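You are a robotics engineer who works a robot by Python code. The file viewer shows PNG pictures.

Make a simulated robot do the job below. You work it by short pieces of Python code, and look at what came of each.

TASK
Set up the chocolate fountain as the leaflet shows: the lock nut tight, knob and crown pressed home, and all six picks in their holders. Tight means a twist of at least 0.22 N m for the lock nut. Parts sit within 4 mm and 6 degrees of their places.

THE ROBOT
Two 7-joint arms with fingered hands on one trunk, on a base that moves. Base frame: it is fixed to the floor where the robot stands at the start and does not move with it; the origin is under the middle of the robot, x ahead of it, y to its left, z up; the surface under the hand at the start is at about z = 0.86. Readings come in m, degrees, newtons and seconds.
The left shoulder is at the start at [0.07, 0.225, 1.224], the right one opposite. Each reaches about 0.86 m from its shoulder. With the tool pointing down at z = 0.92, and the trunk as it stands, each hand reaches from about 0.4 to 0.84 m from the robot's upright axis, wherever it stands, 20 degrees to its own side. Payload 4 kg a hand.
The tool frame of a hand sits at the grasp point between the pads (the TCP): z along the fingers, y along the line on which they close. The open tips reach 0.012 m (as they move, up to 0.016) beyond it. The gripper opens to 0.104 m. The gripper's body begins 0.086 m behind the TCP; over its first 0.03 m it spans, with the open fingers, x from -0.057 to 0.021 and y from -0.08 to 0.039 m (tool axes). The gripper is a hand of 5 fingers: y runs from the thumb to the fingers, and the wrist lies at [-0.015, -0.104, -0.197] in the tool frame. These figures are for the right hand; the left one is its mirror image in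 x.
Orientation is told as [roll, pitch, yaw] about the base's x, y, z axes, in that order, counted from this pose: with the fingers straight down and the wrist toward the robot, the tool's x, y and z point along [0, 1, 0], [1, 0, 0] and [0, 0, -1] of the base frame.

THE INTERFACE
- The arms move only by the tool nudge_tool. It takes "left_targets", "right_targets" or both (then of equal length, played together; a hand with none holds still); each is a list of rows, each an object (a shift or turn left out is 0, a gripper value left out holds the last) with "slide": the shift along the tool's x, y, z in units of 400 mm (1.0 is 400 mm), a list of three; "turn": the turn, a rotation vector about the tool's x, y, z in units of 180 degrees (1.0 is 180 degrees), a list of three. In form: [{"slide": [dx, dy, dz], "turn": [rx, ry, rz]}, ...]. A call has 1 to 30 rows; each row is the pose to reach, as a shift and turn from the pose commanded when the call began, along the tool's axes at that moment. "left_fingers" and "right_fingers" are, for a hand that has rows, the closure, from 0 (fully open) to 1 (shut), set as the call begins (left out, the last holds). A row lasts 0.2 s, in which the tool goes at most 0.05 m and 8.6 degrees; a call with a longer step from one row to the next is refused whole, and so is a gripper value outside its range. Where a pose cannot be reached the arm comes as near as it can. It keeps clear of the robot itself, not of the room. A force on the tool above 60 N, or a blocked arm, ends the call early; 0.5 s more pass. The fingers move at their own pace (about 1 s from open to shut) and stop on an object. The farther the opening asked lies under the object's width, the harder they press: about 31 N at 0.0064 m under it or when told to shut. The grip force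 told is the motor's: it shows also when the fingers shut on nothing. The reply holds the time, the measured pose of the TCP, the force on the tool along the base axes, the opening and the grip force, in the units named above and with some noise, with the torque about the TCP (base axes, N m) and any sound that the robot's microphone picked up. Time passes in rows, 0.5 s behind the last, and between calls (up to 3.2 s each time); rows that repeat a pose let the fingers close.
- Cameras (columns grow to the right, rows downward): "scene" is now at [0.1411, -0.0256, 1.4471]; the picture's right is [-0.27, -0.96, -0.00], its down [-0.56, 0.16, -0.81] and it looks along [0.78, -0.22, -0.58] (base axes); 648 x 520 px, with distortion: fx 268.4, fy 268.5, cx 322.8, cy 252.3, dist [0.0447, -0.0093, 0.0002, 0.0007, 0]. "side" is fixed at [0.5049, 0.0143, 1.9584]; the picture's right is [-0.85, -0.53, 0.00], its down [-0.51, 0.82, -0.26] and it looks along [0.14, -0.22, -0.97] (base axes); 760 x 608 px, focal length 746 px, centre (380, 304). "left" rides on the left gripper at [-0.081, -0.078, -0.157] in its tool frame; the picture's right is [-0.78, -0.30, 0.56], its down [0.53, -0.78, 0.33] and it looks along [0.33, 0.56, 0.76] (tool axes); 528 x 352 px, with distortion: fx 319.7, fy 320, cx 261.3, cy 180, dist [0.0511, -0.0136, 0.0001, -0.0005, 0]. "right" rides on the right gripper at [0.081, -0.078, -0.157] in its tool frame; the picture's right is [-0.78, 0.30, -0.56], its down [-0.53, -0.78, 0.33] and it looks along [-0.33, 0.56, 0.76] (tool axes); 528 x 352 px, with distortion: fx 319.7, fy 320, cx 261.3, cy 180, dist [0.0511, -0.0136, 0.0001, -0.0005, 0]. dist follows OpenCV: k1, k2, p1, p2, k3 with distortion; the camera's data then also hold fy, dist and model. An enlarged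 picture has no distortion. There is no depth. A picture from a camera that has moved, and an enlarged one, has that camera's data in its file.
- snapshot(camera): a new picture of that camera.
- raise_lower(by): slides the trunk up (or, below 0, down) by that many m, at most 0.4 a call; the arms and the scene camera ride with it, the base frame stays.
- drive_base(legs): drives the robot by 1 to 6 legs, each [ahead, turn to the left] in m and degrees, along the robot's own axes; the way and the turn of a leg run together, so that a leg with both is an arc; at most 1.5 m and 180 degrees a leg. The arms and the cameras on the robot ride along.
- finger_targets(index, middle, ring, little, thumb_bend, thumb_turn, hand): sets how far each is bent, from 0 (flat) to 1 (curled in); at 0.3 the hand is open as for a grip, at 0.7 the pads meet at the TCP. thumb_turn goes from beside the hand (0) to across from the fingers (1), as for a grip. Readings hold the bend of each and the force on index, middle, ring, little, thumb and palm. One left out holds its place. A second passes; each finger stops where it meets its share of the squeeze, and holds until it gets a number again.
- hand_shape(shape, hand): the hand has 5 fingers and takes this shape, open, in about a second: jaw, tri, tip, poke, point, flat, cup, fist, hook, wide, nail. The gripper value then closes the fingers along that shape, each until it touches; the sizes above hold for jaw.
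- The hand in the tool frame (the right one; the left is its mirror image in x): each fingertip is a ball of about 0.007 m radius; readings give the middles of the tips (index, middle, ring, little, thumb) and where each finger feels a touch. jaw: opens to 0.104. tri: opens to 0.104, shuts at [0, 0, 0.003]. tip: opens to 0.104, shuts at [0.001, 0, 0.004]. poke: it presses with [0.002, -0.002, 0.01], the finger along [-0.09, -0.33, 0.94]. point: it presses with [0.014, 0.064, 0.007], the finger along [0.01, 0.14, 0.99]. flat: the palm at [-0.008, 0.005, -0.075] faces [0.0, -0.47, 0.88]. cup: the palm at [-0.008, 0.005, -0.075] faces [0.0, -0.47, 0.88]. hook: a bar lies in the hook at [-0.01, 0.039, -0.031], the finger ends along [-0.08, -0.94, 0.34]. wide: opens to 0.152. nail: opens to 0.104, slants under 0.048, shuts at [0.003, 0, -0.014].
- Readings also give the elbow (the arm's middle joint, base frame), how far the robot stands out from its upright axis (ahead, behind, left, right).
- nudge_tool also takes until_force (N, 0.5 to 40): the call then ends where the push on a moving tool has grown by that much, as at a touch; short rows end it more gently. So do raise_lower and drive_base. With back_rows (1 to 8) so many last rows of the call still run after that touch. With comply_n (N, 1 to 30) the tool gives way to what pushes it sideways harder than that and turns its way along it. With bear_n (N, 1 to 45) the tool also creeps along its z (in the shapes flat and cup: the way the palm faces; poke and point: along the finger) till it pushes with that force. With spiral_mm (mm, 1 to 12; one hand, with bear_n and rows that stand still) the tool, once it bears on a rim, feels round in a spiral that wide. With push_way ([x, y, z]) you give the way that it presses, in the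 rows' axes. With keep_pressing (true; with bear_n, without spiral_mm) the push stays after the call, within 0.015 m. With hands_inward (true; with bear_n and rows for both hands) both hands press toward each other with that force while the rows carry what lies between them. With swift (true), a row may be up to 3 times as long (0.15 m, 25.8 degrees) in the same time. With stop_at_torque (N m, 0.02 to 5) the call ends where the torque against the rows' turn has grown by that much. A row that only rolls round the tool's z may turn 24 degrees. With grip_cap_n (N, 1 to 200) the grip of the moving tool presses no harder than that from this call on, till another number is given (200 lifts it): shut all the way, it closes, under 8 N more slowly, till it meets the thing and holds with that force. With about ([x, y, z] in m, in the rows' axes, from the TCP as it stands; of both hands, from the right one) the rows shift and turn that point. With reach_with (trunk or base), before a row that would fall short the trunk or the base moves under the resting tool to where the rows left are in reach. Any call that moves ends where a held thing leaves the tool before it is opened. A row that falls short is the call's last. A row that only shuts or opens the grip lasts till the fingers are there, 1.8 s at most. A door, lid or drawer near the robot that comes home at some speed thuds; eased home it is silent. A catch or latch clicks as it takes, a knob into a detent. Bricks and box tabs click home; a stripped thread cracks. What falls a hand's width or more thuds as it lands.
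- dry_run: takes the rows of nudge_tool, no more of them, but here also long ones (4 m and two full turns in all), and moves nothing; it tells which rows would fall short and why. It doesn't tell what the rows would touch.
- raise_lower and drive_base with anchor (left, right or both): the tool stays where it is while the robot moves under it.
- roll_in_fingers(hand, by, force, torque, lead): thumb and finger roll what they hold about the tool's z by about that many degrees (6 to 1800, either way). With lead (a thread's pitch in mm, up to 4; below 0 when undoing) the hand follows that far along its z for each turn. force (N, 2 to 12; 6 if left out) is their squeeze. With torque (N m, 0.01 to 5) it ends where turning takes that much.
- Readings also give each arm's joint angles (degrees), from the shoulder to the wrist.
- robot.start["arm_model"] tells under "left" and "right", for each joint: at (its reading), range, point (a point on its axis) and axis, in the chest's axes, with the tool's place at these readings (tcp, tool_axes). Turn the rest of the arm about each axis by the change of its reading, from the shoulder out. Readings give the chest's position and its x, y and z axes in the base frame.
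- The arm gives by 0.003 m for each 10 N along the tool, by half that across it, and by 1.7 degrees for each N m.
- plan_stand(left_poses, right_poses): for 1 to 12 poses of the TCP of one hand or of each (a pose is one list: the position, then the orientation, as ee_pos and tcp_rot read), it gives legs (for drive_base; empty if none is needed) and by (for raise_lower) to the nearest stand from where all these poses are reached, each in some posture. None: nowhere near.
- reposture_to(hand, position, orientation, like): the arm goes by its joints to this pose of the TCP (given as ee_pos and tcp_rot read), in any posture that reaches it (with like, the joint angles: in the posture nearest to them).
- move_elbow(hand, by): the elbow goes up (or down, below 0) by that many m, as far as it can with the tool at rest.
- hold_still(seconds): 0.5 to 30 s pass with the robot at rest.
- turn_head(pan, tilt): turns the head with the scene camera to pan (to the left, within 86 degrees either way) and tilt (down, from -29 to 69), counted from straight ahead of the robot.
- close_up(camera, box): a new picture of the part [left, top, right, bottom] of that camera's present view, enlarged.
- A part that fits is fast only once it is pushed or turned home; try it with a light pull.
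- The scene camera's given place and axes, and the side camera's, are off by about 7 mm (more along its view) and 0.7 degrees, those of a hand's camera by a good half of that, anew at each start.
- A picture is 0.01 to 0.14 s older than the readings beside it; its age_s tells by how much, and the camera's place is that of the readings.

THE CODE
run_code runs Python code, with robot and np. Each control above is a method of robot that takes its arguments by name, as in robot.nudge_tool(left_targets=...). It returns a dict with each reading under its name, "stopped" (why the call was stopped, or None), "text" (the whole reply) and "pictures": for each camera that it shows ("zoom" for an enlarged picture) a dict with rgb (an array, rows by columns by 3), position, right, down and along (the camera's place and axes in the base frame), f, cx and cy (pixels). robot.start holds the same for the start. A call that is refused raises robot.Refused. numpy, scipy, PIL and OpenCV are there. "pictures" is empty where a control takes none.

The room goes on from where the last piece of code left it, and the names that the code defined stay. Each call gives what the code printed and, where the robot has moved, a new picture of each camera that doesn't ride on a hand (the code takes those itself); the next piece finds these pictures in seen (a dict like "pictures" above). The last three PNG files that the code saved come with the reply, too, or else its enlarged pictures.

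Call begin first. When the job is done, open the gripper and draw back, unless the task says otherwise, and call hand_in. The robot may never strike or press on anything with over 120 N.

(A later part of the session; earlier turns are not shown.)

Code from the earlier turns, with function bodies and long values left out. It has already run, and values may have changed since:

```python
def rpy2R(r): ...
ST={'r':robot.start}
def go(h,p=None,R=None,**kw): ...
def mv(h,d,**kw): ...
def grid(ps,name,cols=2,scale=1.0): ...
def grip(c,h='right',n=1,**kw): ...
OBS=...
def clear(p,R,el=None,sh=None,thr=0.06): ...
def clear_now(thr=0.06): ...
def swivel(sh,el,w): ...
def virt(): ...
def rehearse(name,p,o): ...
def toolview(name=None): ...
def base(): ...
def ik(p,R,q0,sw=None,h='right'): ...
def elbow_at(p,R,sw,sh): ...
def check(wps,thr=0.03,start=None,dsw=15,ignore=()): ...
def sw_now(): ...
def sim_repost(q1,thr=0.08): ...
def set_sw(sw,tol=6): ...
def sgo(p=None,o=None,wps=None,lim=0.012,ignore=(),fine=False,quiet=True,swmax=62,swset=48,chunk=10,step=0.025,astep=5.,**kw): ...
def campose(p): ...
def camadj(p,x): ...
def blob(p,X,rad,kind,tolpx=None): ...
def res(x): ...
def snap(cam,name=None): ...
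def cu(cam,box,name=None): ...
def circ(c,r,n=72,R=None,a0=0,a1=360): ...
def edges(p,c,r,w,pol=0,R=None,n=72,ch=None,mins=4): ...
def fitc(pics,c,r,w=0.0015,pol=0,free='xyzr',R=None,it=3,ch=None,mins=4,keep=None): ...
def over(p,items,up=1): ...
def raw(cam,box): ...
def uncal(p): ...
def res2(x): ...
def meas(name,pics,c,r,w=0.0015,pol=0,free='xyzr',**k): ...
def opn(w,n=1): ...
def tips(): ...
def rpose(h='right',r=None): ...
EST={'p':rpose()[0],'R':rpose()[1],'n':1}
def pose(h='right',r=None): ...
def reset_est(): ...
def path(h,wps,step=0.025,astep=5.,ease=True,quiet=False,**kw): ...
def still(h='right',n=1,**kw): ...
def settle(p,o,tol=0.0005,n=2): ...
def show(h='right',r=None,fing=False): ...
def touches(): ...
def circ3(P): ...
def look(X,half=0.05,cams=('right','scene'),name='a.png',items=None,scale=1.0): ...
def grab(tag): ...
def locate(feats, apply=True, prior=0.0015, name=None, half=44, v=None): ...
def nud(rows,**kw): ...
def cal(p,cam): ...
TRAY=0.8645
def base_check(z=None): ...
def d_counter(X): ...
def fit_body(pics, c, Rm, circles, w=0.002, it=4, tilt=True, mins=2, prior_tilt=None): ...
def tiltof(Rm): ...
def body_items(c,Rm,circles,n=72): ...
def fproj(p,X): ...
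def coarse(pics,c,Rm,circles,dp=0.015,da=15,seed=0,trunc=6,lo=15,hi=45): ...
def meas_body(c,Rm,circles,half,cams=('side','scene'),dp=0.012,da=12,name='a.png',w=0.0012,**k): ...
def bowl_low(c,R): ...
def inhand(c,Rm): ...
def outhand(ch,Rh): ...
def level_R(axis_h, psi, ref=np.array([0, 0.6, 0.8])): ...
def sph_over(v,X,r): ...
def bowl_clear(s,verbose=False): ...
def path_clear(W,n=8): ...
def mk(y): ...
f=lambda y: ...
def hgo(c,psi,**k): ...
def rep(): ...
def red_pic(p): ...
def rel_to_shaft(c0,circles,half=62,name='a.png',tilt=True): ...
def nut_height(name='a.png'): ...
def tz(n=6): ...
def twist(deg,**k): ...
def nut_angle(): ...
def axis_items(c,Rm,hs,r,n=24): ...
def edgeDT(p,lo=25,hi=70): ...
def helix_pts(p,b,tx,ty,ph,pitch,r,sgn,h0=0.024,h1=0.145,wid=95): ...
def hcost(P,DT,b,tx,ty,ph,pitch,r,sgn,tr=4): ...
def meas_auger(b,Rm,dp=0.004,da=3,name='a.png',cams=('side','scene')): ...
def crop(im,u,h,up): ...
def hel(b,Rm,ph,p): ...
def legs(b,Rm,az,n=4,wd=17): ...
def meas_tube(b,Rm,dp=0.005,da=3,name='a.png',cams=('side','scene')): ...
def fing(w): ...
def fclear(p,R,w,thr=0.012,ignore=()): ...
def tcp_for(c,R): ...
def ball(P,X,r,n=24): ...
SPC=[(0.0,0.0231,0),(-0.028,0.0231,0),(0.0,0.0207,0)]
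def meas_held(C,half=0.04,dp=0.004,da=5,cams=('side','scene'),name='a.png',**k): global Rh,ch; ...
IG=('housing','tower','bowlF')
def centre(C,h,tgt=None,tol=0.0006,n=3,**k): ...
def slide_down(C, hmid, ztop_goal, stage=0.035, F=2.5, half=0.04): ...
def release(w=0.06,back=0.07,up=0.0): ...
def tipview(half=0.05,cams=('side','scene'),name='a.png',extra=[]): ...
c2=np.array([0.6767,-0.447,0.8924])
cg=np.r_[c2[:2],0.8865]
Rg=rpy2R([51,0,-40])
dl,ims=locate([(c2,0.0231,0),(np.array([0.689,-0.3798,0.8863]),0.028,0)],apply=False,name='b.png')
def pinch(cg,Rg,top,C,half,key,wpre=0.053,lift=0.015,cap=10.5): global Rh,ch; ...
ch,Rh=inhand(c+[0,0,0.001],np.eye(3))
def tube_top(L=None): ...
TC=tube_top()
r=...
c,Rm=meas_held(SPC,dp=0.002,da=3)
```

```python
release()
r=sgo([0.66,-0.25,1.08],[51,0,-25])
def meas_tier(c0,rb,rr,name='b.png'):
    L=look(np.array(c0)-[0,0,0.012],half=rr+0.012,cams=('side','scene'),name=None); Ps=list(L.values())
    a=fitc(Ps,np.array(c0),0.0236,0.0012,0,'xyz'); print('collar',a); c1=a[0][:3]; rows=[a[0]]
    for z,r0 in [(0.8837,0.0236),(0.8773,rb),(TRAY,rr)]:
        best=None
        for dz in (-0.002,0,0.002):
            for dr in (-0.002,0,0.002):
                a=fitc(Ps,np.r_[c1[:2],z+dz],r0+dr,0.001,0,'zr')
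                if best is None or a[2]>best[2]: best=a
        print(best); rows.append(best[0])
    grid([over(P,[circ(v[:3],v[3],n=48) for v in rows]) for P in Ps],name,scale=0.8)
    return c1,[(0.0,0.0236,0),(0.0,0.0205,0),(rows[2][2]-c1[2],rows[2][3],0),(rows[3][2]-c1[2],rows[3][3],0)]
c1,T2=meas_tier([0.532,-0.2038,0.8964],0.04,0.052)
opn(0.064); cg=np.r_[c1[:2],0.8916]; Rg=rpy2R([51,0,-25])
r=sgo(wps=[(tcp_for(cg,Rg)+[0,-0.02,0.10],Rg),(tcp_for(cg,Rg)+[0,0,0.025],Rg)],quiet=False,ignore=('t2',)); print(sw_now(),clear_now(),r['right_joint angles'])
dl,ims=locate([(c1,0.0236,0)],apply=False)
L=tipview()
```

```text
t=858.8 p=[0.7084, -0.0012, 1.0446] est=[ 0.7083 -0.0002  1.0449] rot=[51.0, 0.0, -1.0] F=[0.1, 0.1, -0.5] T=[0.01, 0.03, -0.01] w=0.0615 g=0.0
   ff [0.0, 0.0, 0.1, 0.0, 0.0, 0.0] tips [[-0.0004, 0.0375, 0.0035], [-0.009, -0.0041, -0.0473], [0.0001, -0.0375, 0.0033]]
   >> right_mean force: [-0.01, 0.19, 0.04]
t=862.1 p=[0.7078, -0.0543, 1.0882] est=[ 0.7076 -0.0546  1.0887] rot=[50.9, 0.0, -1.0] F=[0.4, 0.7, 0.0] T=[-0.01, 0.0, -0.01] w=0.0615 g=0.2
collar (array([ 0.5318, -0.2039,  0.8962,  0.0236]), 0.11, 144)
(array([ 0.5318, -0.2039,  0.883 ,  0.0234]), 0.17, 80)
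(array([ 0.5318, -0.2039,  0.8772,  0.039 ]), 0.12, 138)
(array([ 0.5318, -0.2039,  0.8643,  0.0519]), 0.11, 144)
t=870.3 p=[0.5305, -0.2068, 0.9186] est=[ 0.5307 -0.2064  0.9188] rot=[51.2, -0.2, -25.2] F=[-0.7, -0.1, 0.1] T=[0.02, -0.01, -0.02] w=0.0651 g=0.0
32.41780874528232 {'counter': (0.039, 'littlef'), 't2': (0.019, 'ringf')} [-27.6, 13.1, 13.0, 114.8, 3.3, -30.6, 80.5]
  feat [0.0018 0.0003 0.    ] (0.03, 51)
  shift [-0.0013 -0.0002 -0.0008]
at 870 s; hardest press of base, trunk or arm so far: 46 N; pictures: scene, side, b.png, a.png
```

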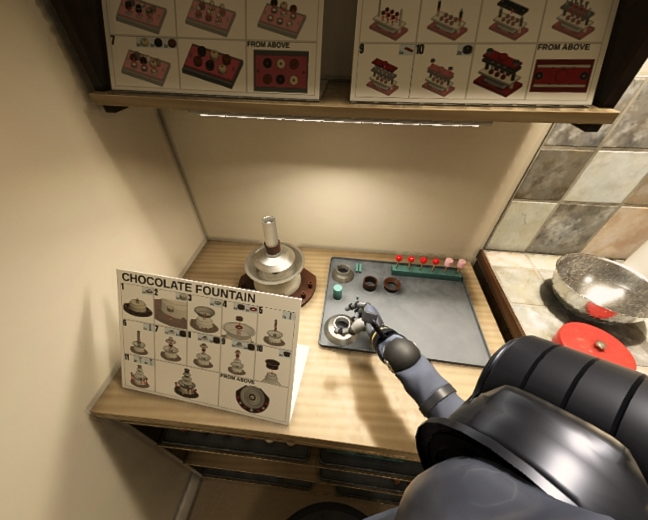

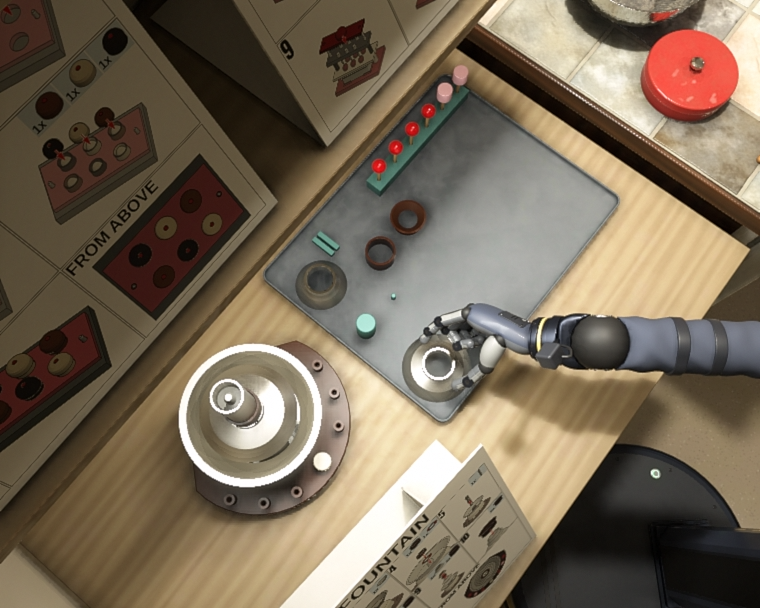

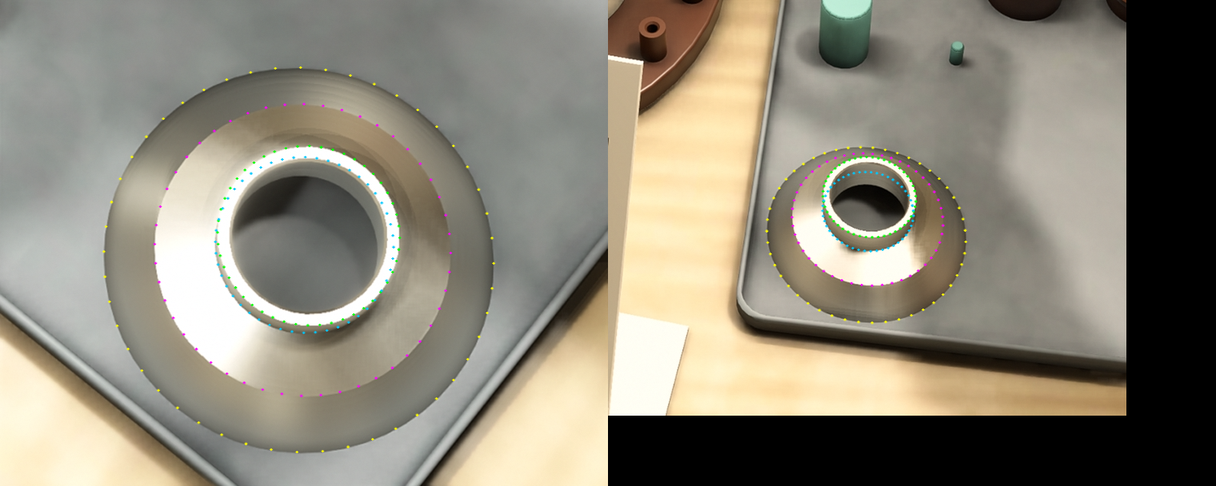

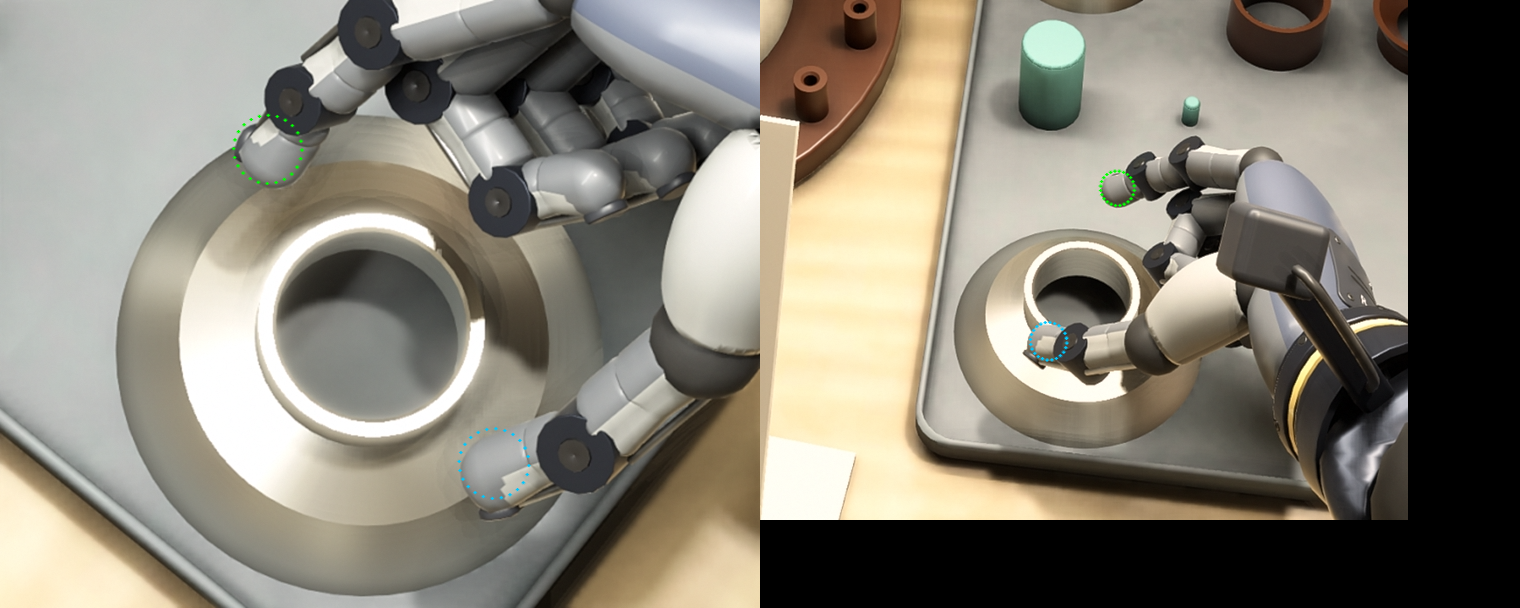

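```python
EST['p']=EST['p']+dl*0.5; EST['n']=30
pinch(cg,Rg,c1,T2,0.064,'t2',wpre=0.054,cap=11)
```

```text
t=873.7 p=[0.5298, -0.2071, 0.8941] est=[ 0.5307 -0.2064  0.8938] rot=[51.2, -0.2, -25.2] F=[0.1, -0.5, -0.3] T=[-0.04, 0.04, -0.03] w=0.0537 g=0.0
   ff [0.1, 0.0, 0.0, 0.0, 0.0, 0.0] tips [[0.0005, 0.0334, 0.0041], [-0.009, -0.0041, -0.0473], [0.0, -0.0349, 0.0036]]
   >> right_mean force: [0.12, -0.11, 0.07]
t=876.0 p=[0.5297, -0.2072, 0.8939] est=[ 0.5307 -0.2064  0.8938] rot=[51.2, -0.2, -25.2] F=[-0.5, 0.4, 0.8] T=[0.03, 0.02, 0.0] w=0.0387 g=11.0
   ff [10.4, 0.0, 0.0, 0.0, 10.7, 0.1] tips [[0.0001, 0.0263, 0.0044], [-0.01, -0.0021, -0.0589], [0.0003, -0.0276, 0.0034]]
   >> right_mean force: [-0.13, -0.23, 0.59] | right_touch: [[-0.0003, 0.0219, 0.004], -, -, -, [0.0003, -0.0229, 0.0032]]
t=877.3 p=[0.5314, -0.2073, 0.9089] est=[ 0.5307 -0.2064  0.9088] rot=[51.2, -0.2, -25.2] F=[0.4, 0.5, 0.0] T=[-0.02, 0.02, -0.02] w=0.0386 g=11.2
   ff [10.7, 0.0, 0.0, 0.0, 10.6, 0.1] tips [[0.0006, 0.0267, 0.0044], [-0.0096, -0.0037, -0.0583], [0.0003, -0.0276, 0.0034]]
   >> right_touch: [[-0.0004, 0.0223, 0.0043], -, -, -, [0.0006, -0.0218, 0.0032]]
body [ 0.5317 -0.2036  0.9103] tilt [-0.24  0.28] (0.11, 599, 632)
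[ 0.003  -0.0003  0.0013]
at 877 s; hardest press of base, trunk or arm so far: 46 N; pictures: scene, side, a.png
```

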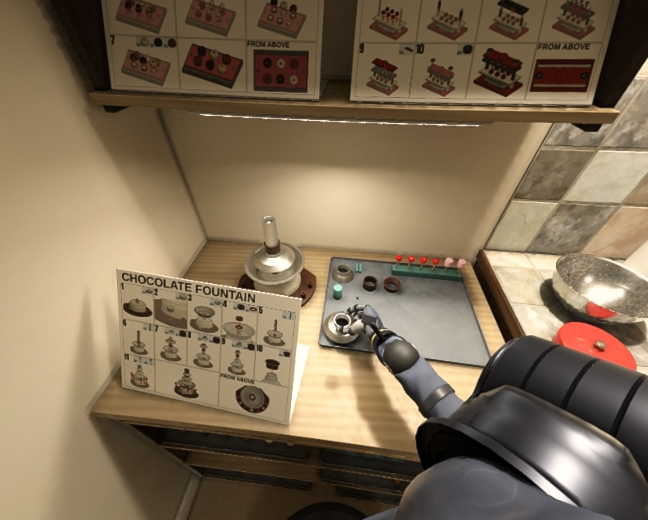

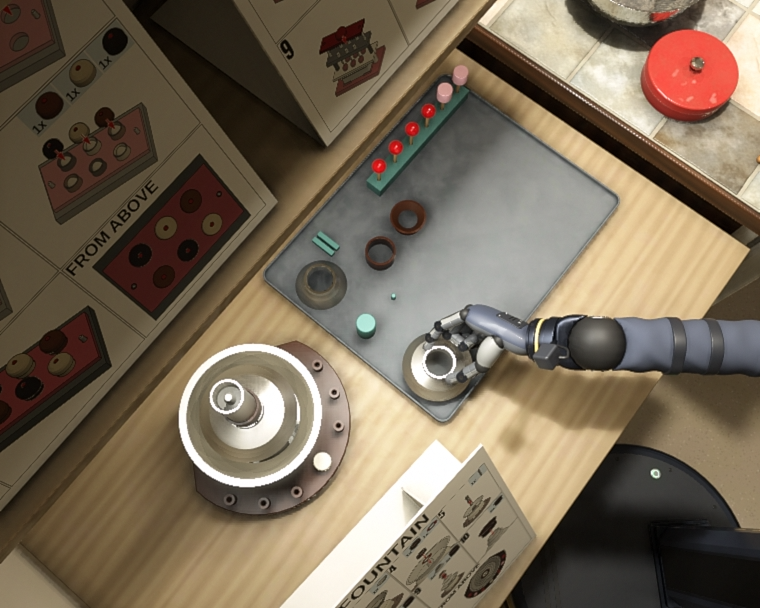

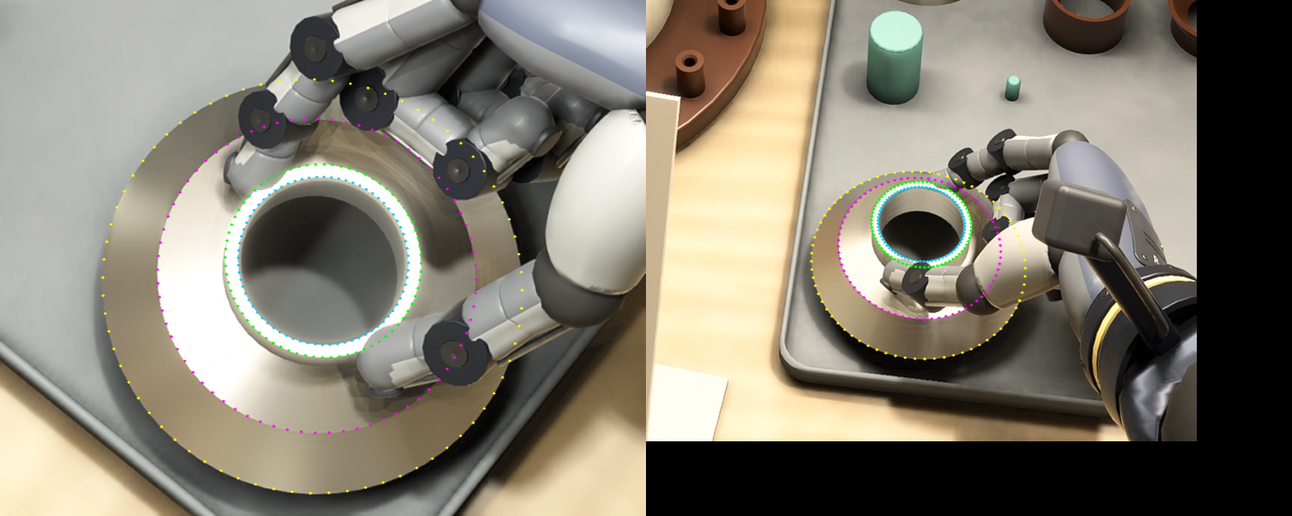

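```python
r=hgo([0.545,-0.215,0.98],22,step=0.012); r=hgo([0.62,-0.22,1.10],28,step=0.018); r=hgo([0.68,-0.14,1.178],35,step=0.018); show(fing=True)
r=hgo([TC[0],TC[1],1.176],45,step=0.015); print(clear_now(),sw_now())
c,Rm=meas_held(T2,half=0.064,name=None); print(ch)
a=fitc(list(ST['L'].values())[:1],np.r_[TC,1.129],0.019,0.001,0,'xy'); print(a)
if a[2]>35 and a[1]<0.12: TC=(TC+a[0][:2])/2
r=hgo([TC[0],TC[1],1.154],45,ignore=IG,step=0.004,astep=1.5,until_force=2)
e=centre(T2,0.02,half=0.064)
if e<0.001:
    r=mv('right',[0,0,-0.022],step=0.002,until_force=1.5); show(fing=True)
c,Rm=meas_held(T2,half=0.064,dp=0.002,da=4)
```

```text
t=884.3 p=[0.6811, -0.1433, 1.1746] est=[ 0.68   -0.143   1.1761] rot=[51.0, 0.3, -11.2] F=[-0.2, -0.1, -0.9] T=[-0.01, 0.01, -0.01] w=0.0389 g=11.4
   ff [10.6, 0.0, 0.0, 0.0, 10.6, 0.0] tips [[0.0006, 0.0267, 0.0044], [-0.0077, -0.0032, -0.0582], [0.0003, -0.0276, 0.0034]]
   >> right_touch: [[-0.0006, 0.0233, 0.0036], -, -, -, [0.0006, -0.0234, 0.003]]
{'shelf': (0.046, 'camera'), 'tower': (0.046, 'littlef')} 39.33505641786207
body [0.7081 0.0012 1.1757] tilt [ 0.74 -0.33] (0.11, 474, 549)
[ 0.0036 -0.0006  0.0021]
(array([0.7082, 0.0005, 1.129 , 0.019 ]), 0.04, 48)
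body [0.7076 0.0012 1.1545] tilt [ 0.24 -0.04] (0.08, 501, 560)
   ref [0.7075 0.0012 1.1345] d [ 0.0006 -0.0007]
body [0.7089 0.001  1.1542] tilt [ 0.24 -0.06] (0.08, 501, 561)
   ref [0.7088 0.001  1.1342] d [-0.0006 -0.0006]
body [0.7081 0.0002 1.1554] tilt [ 0.19 -0.02] (0.08, 486, 551)
   ref [0.708  0.0002 1.1354] d [0.0001 0.0003]
t=893.5 p=[0.71, -0.0037, 1.1312] est=[ 0.7089 -0.0043  1.1304] rot=[51.1, -0.1, -0.9] F=[-0.4, 0.5, -1.0] T=[0.01, 0.0, 0.03] w=0.0389 g=11.1
   >> right_touch: [[0.0002, 0.0226, 0.0041], -, -, -, [-0.0003, -0.0226, 0.003]]
t=893.5 p=[0.71, -0.0037, 1.1312] est=[ 0.7089 -0.0043  1.1304] rot=[51.1, -0.1, -0.9] F=[-0.4, 0.5, -1.0] T=[0.01, 0.0, 0.03] w=0.0389 g=11.1
   ff [10.4, 0.1, 0.0, 0.0, 10.7, 0.0] tips [[0.0006, 0.0267, 0.0044], [-0.0077, -0.0032, -0.0582], [0.0003, -0.0276, 0.0034]]
   >> right_touch: [[0.0002, 0.0226, 0.0041], -, -, -, [-0.0003, -0.0226, 0.003]]
body [ 0.7091 -0.0006  1.1332] tilt [ 0.23 -0.89] (0.08, 479, 542)
at 894 s; hardest press of base, trunk or arm so far: 46 N; pictures: scene, side, a.png
```

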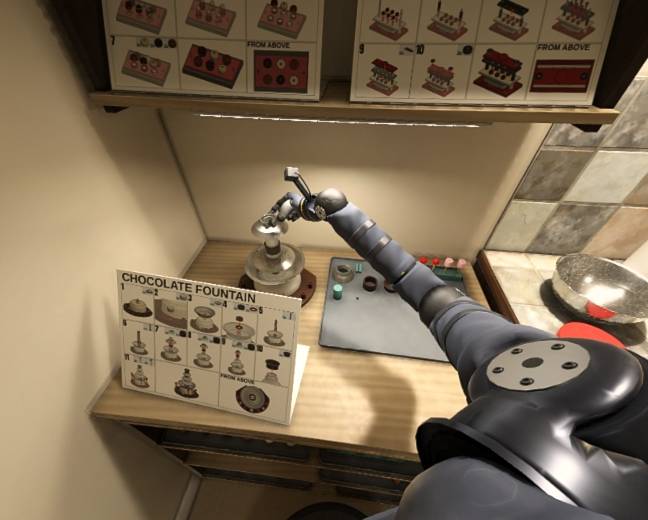

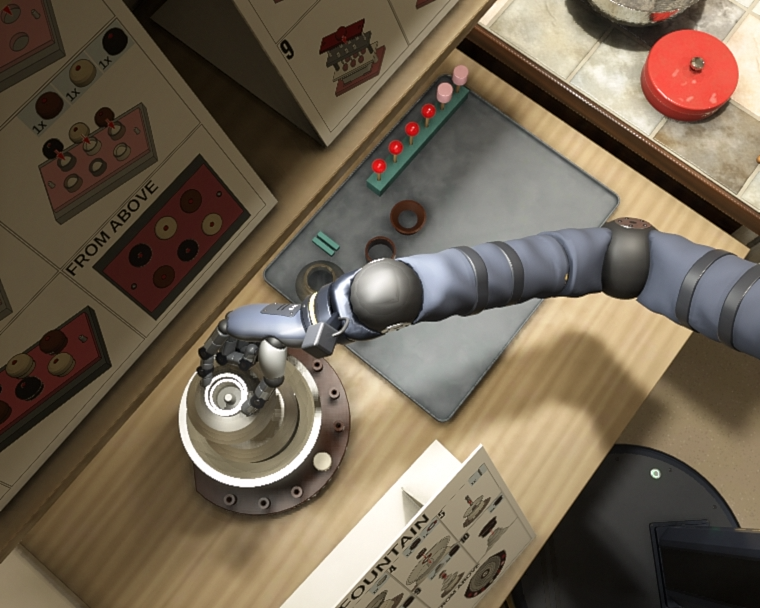

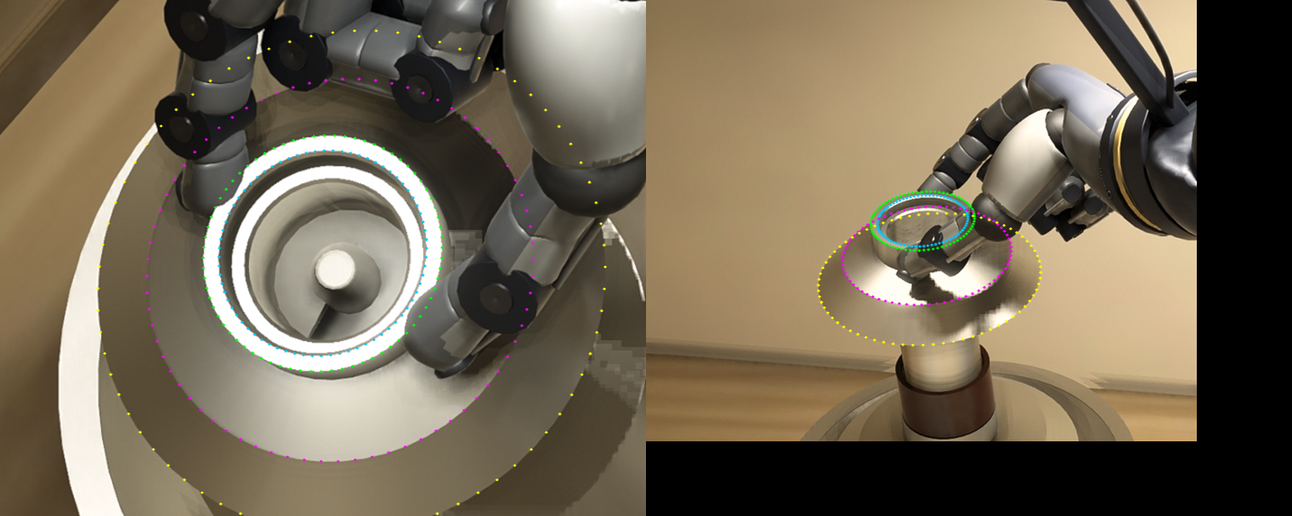

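```python
c,Rm=slide_down(T2,0.01,1.0667,half=0.064)
if c[2]<1.073:
    r=mv('right',[0,0,-0.009],step=0.0015,until_force=2); show(fing=True)
c,Rm=meas_held(T2,half=0.064,dp=0.002,da=4)
c3=np.array([0.6953,-0.3083,0.8924]); cg=np.r_[c3[:2],0.8865]
OBS['peg1']=((0.643,-0.262),0.004,0.878); OBS['peg2']=((0.652,-0.198),0.013,0.91); OBS['t3']=((0.7477,-0.221),0.04,0.88); OBS['t3c']=((0.7477,-0.221),0.024,0.897); OBS['bars']=((0.765,-0.29),0.02,0.872)
for tau in (46,51):
  for yaw in (-50,-60,-70,-80,-90,-100):
    R=rpy2R([tau,0,yaw]); print(tau,yaw,fclear(tcp_for(cg,R),R,0.058,ignore=('sp1',)))
```

```text
F [-0.1, 0.0, -0.6] [10.3, 0.1, 0.1, 0.1, 10.3, 0.0]
body [0.7076 0.     1.0973] tilt [ 0.25 -0.49] (0.1, 432, 497)
   F [-0.4, -0.6, 0.1] [10.5, 0.0, 0.0, 0.0, 10.5, 0.1]
body [0.7087 0.0001 1.0697] tilt [ 0.16 -0.42] (0.11, 416, 506)
t=901.4 p=[0.7092, -0.0044, 1.0651] est=[ 0.7089 -0.0035  1.0651] rot=[51.1, -0.1, -0.9] F=[1.2, 0.3, 1.1] T=[0.01, -0.01, 0.02] w=0.0382 g=10.9
   >> stopped in row 6 (right hand): the force on the tool changed by as much as was asked; the commanded pose now lies on the row's line, as far along as the tool got | right_touch: [[-0.0002, 0.0226, 0.0041], -, -, -, [-0.0013, -0.0233, 0.0032]]
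t=901.4 p=[0.7092, -0.0044, 1.0651] est=[ 0.7089 -0.0035  1.0651] rot=[51.1, -0.1, -0.9] F=[1.2, 0.3, 1.1] T=[0.01, -0.01, 0.02] w=0.0382 g=10.9
   ff [10.9, 0.1, 0.0, 0.0, 10.8, 0.0] tips [[0.0006, 0.0267, 0.0044], [-0.0077, -0.0032, -0.0582], [0.0003, -0.0276, 0.0034]]
   >> stopped in row 6 (right hand): the force on the tool changed by as much as was asked; the commanded pose now lies on the row's line, as far along as the tool got | right_touch: [[-0.0002, 0.0226, 0.0041], -, -, -, [-0.0013, -0.0233, 0.0032]]
body [0.7083 0.0004 1.0665] tilt [ 0.12 -0.08] (0.1, 415, 498)
46 -50 {'crown': (-0.0066, 'rPIP')}
46 -60 {'crown': (-0.0063, 'rPIP')}
46 -70 {'crown': (0.0019, 'rPIP')}
46 -80 {'crown': (0.0013, 'iDIP')}
46 -90 {'crown': (0.0008, 'itip')}
46 -100 {'crown': (0.0007, 'itip')}
51 -50 {'tray': (0.0075, 'lPIP'), 'crown': (-0.0085, 'rPIP')}
51 -60 {'tray': (0.0075, 'lPIP'), 'crown': (-0.0074, 'rPIP')}
51 -70 {'tray': (0.0075, 'lPIP'), 'crown': (0.0011, 'mPIP')}
51 -80 {'tray': (0.0075, 'lPIP'), 'crown': (0.0005, 'iDIP')}
51 -90 {'tray': (0.0075, 'lPIP'), 'crown': (0.0007, 'iDIP')}
51 -100 {'tray': (0.0075, 'lPIP'), 'crown': (0.0007, 'itip')}
at 901 s; hardest press of base, trunk or arm so far: 46 N; pictures: scene, side, a.png
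```

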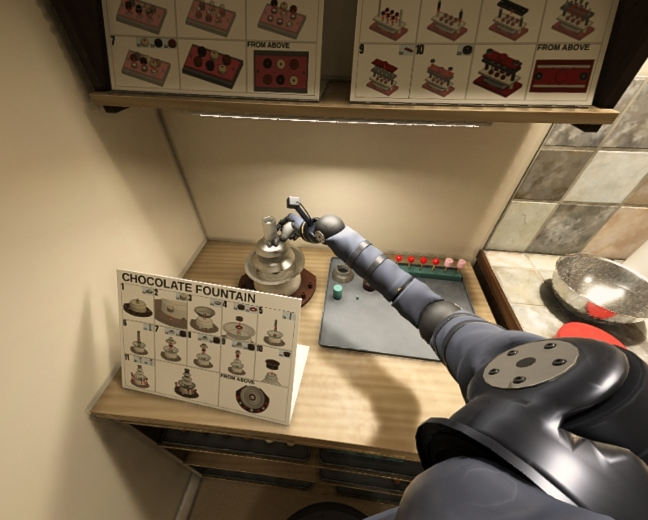

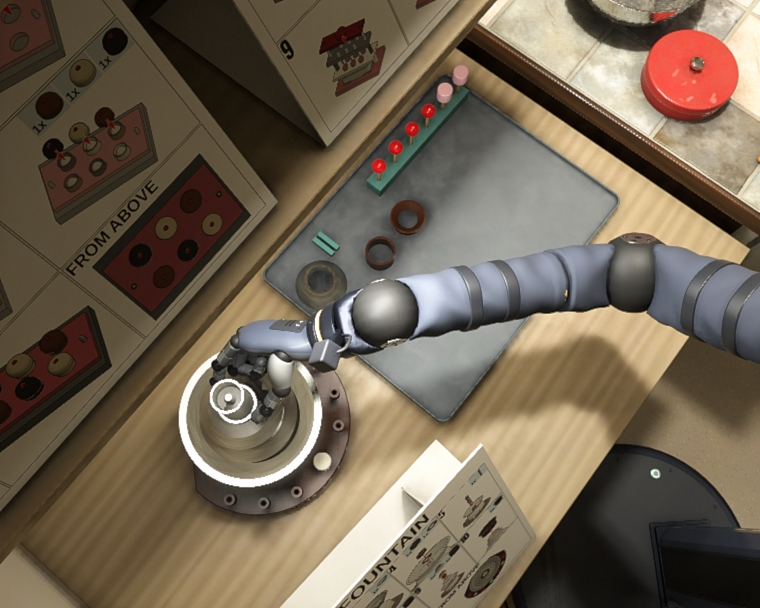

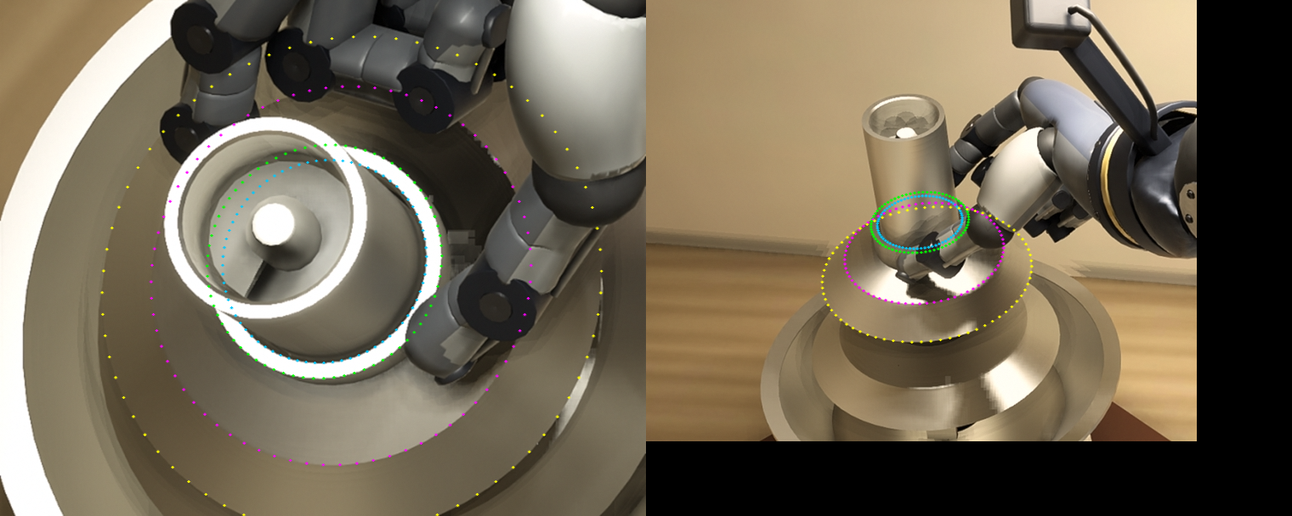

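```python
release()
OBS['tier2']=(TC,0.052,1.05)
r=sgo([0.64,-0.25,1.08],[40,0,-25])
L=look(c3,half=0.05,cams=('side','scene'),name=None); a=fitc(list(L.values()),c3,0.0231,0.0015,0,'xyz'); print(a)
if a[2]>50 and a[1]<0.2: c3=a[0][:3]
cg=np.r_[c3[:2],0.8855]
for tau in (10,20):
  for yaw in (-5,-20,-35):
    R=rpy2R([tau,0,yaw]); print(tau,yaw,fclear(tcp_for(cg,R),R,0.062,thr=0.02,ignore=('sp1',)),check([(tcp_for(cg,R),R)],0.025,start=(tcp_for(cg,R)+[0,0,0.05],R),ignore=('sp1',)))
```

```text
t=902.9 p=[0.7074, -0.0049, 1.0635] est=[ 0.7089 -0.0035  1.0651] rot=[51.1, -0.1, -0.9] F=[0.8, 0.4, 0.4] T=[0.04, 0.01, 0.0] w=0.0621 g=0.0
   ff [0.0, 0.0, 0.0, 0.0, 0.0, 0.0] tips [[-0.0003, 0.0371, 0.004], [-0.008, -0.0031, -0.0472], [0.0, -0.0372, 0.0042]]
   >> right_mean force: [-0.09, -0.02, 0.19]
t=906.2 p=[0.7073, -0.0582, 1.1086] est=[ 0.7077 -0.0578  1.109 ] rot=[51.1, -0.1, -0.6] F=[0.2, 0.0, -0.3] T=[0.0, -0.02, 0.0] w=0.0622 g=0.1
(array([ 0.695 , -0.3082,  0.8924,  0.0231]), 0.08, 134)
10 -5 {'tray': (0.0127, 'itip'), 'bars': (0.0153, 'itip')} {}
10 -20 {'tray': (0.0127, 'itip'), 'crown': (0.0198, 'rPIP')} {}
10 -35 {'tray': (0.0127, 'itip'), 'crown': (0.0188, 'rPIP')} {}
20 -5 {'tray': (0.0127, 'itip'), 'crown': (0.0171, 'rDIP'), 'bars': (0.0153, 'itip')} {'crown': (0.018, 'littlef')}
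20 -20 {'tray': (0.0127, 'itip'), 'crown': (0.0124, 'rPIP')} {'crown': (0.018, 'littlef')}
20 -35 {'tray': (0.0127, 'itip'), 'crown': (0.0122, 'rPIP')} {'crown': (0.018, 'littlef')}
at 910 s; hardest press of base, trunk or arm so far: 46 N; pictures: scene, side, 1408_zoom.png, 1410_zoom.png
```

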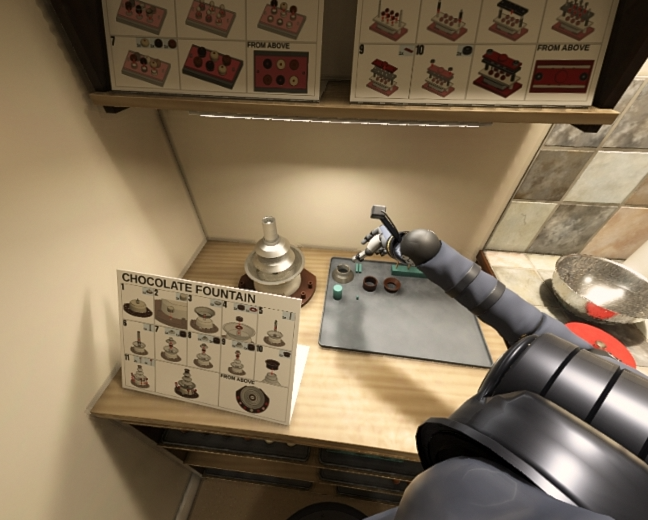

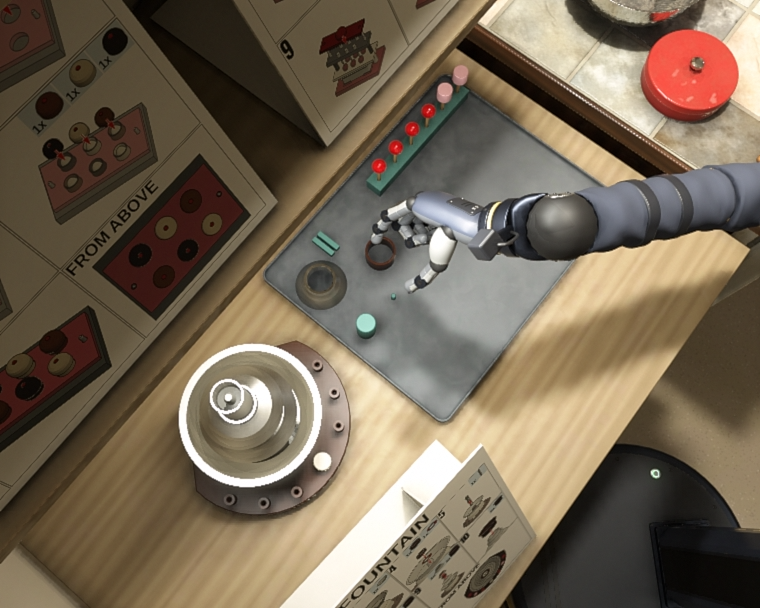

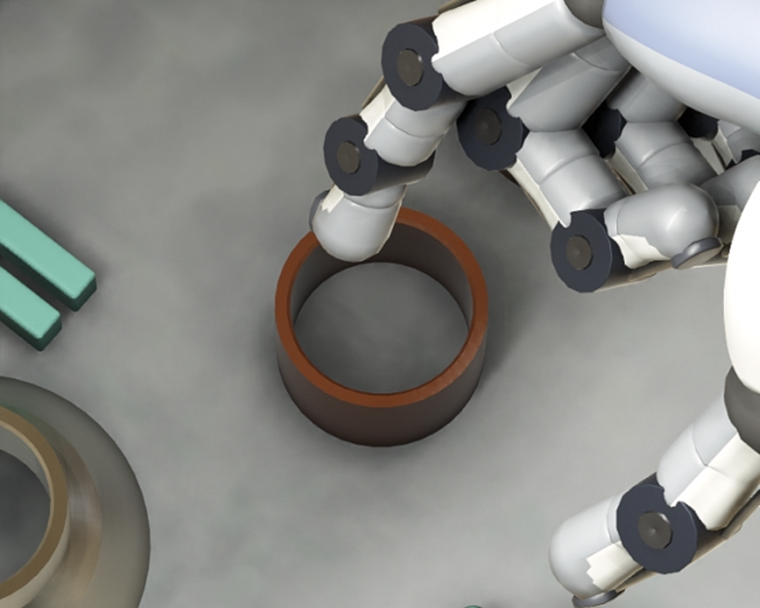

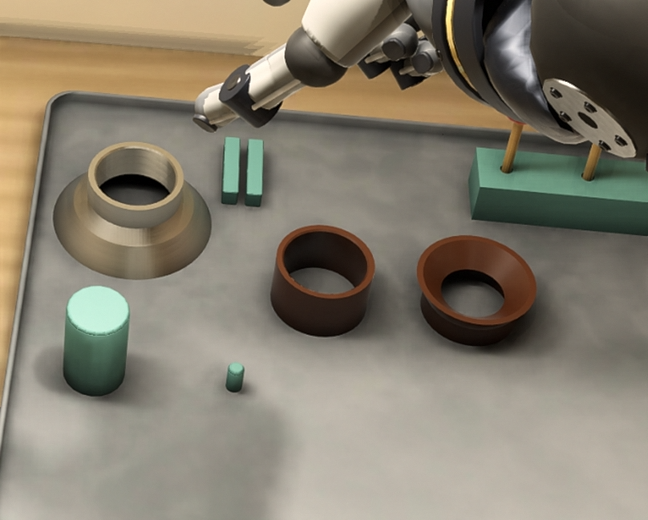

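```python
print(sw_now())
if sw_now()>45: set_sw(35)
Rg=rpy2R([20,0,-15])
r=sgo(wps=[(tcp_for(cg,Rg)+[-0.02,0,0.10],Rg),(tcp_for(cg,Rg)+[0,0,0.025],Rg)],quiet=False); print(sw_now(),clear_now())
dl,ims=locate([(c3,0.0231,0)],apply=False)
L=tipview()
```

```text
57.83906095120641
t=913.7 p=[0.695, -0.309, 0.9142] est=[ 0.6947 -0.3093  0.9139] rot=[19.9, 0.0, -15.0] F=[-1.1, 0.2, 0.0] T=[0.01, -0.02, 0.0] w=0.0622 g=0.1
45.74711183172882 {'p1': (0.054, 'kn3'), 'crown': (0.043, 'littlef'), 'sp1': (0.04, 'ringf')}
  feat [ 0.0014 -0.      0.    ] (0.12, 71)
  shift [-0.0012 -0.0001 -0.0004]
at 914 s; hardest press of base, trunk or arm so far: 46 N; pictures: scene, side, a.png
```

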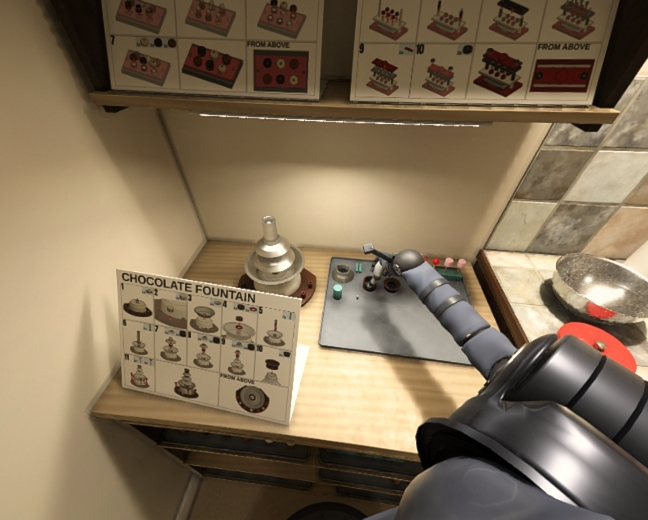

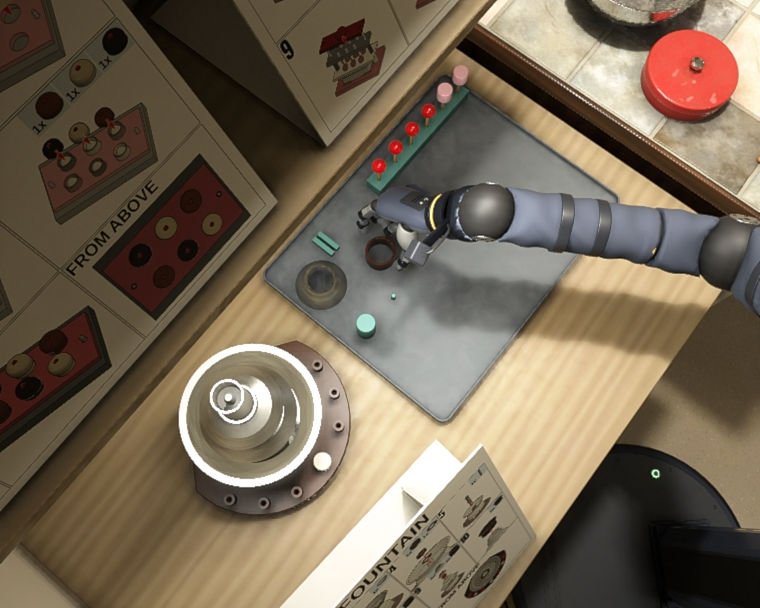

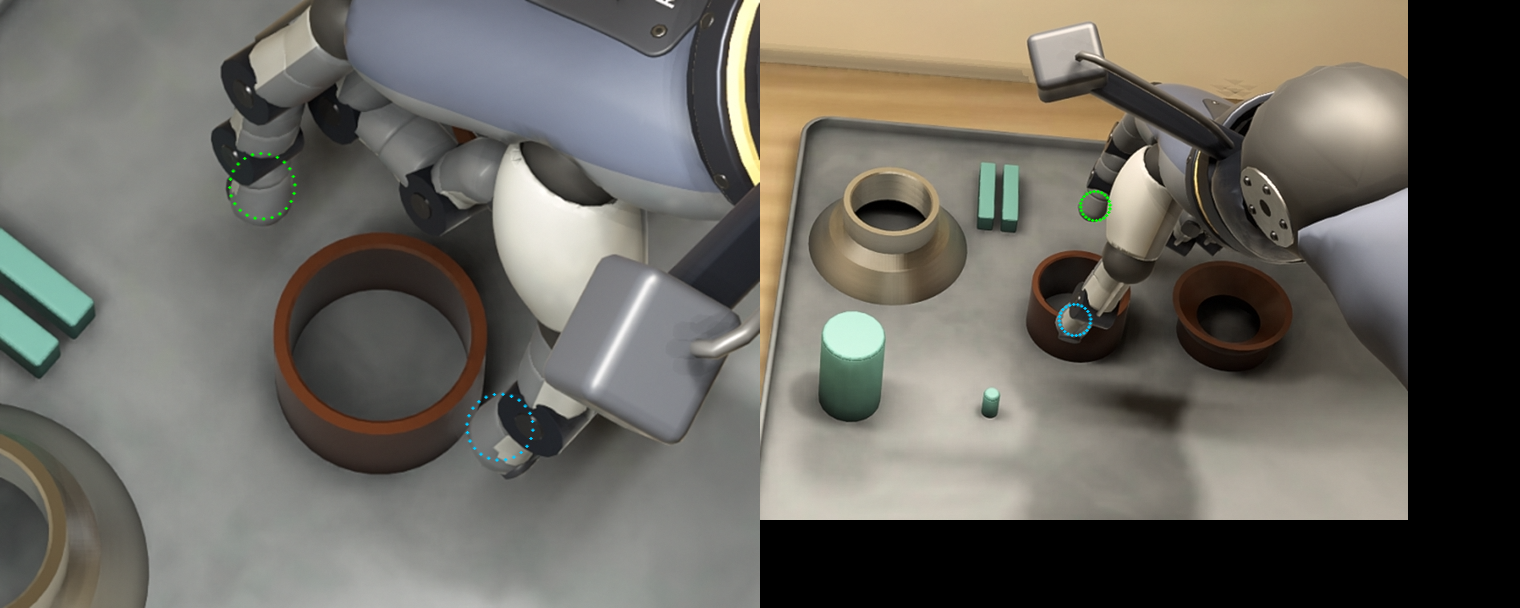

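```python
EST['p']=EST['p']+dl*0.6; EST['n']=30
pinch(cg,Rg,c3,SPC,0.04,'sp1',lift=0.03)
p,R=pose(); z0=tcp_for(cg,Rg)[2]
r=sgo([0.60,-0.345,z0+0.03],R,step=0.015)
r=mv('right',[0,0,-0.024],step=0.006,quiet=True)
r=mv('right',[0,0,-0.009],step=0.0015,until_force=1.5); show(fing=True)
opn(0.062); cc=outhand(ch,Rh)[0]
r=mv('right',[0,0,0.035],step=0.008,quiet=True)
c3,_=meas_body(np.r_[cc[:2],0.8924],np.eye(3),SPC,0.04,dp=0.004,da=1,tilt=False) 
```

```text
t=917.2 p=[0.6971, -0.309, 0.8887] est=[ 0.6947 -0.3094  0.8888] rot=[19.9, -0.1, -15.1] F=[-0.5, -0.1, 0.1] T=[-0.04, 0.01, -0.01] w=0.0524 g=0.0
   ff [0.1, 0.0, 0.0, 0.0, 0.0, 0.0] tips [[0.0006, 0.0337, 0.0035], [-0.0094, -0.0036, -0.0466], [-0.0001, -0.0344, 0.0031]]
   >> right_mean force: [0.07, -0.05, -0.1]
t=919.5 p=[0.6971, -0.309, 0.8887] est=[ 0.6947 -0.3094  0.8888] rot=[19.9, -0.1, -15.1] F=[0.1, -0.7, -0.4] T=[-0.01, 0.0, 0.0] w=0.0402 g=10.6
   ff [9.1, 0.1, 0.0, 0.0, 9.1, 0.0] tips [[-0.0005, 0.0269, 0.0045], [-0.008, -0.0018, -0.0579], [0.0, -0.0279, 0.0037]]
   >> right_mean force: [-0.11, -0.64, 0.44] | right_touch: [[-0.0005, 0.0211, 0.0037], -, -, -, [0.0004, -0.0219, 0.002]]
t=922.0 p=[0.6962, -0.3087, 0.9181] est=[ 0.6948 -0.3094  0.9188] rot=[19.9, -0.1, -15.1] F=[-1.4, -0.2, -0.1] T=[0.01, 0.01, -0.01] w=0.0395 g=10.2
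   ff [9.5, 0.1, 0.0, 0.0, 9.5, 0.0] tips [[-0.0005, 0.0269, 0.0045], [-0.008, -0.0018, -0.0579], [0.0, -0.0279, 0.0037]]
   >> right_touch: [[0.0014, 0.023, 0.0035], -, -, -, [-0.0008, -0.0219, 0.003]]
body [ 0.6937 -0.3076  0.9219] tilt [-0.63 -0.3 ] (0.11, 280, 340)
[ 0.0024 -0.0015 -0.0024]
t=928.0 p=[0.6009, -0.3453, 0.8888] est=[ 0.6005 -0.3453  0.8888] rot=[20.0, -0.1, -15.0] F=[-0.8, 0.3, 0.5] T=[0.03, 0.02, -0.01] w=0.0399 g=11.0
   >> stopped in row 8 (right hand): the force on the tool changed by as much as was asked; the commanded pose now lies on the row's line, as far along as the tool got | right_touch: [[0.001, 0.0235, 0.0034], -, -, -, [0.0004, -0.0218, 0.0029]]
t=928.0 p=[0.6009, -0.3453, 0.8888] est=[ 0.6005 -0.3453  0.8888] rot=[20.0, -0.1, -15.0] F=[-0.8, 0.3, 0.5] T=[0.03, 0.02, -0.01] w=0.0399 g=11.0
   ff [9.7, 0.0, 0.1, 0.1, 9.8, 0.1] tips [[-0.0005, 0.0269, 0.0045], [-0.008, -0.0018, -0.0579], [0.0012, -0.0277, 0.0029]]
   >> stopped in row 8 (right hand): the force on the tool changed by as much as was asked; the commanded pose now lies on the row's line, as far along as the tool got | right_touch: [[0.001, 0.0235, 0.0034], -, -, -, [0.0004, -0.0218, 0.0029]]
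body [ 0.6005 -0.3437  0.8926] tilt [ 0.1  -0.44] (0.13, 352, 411)
at 931 s; hardest press of base, trunk or arm so far: 46 N; pictures: scene, side, a.png
```

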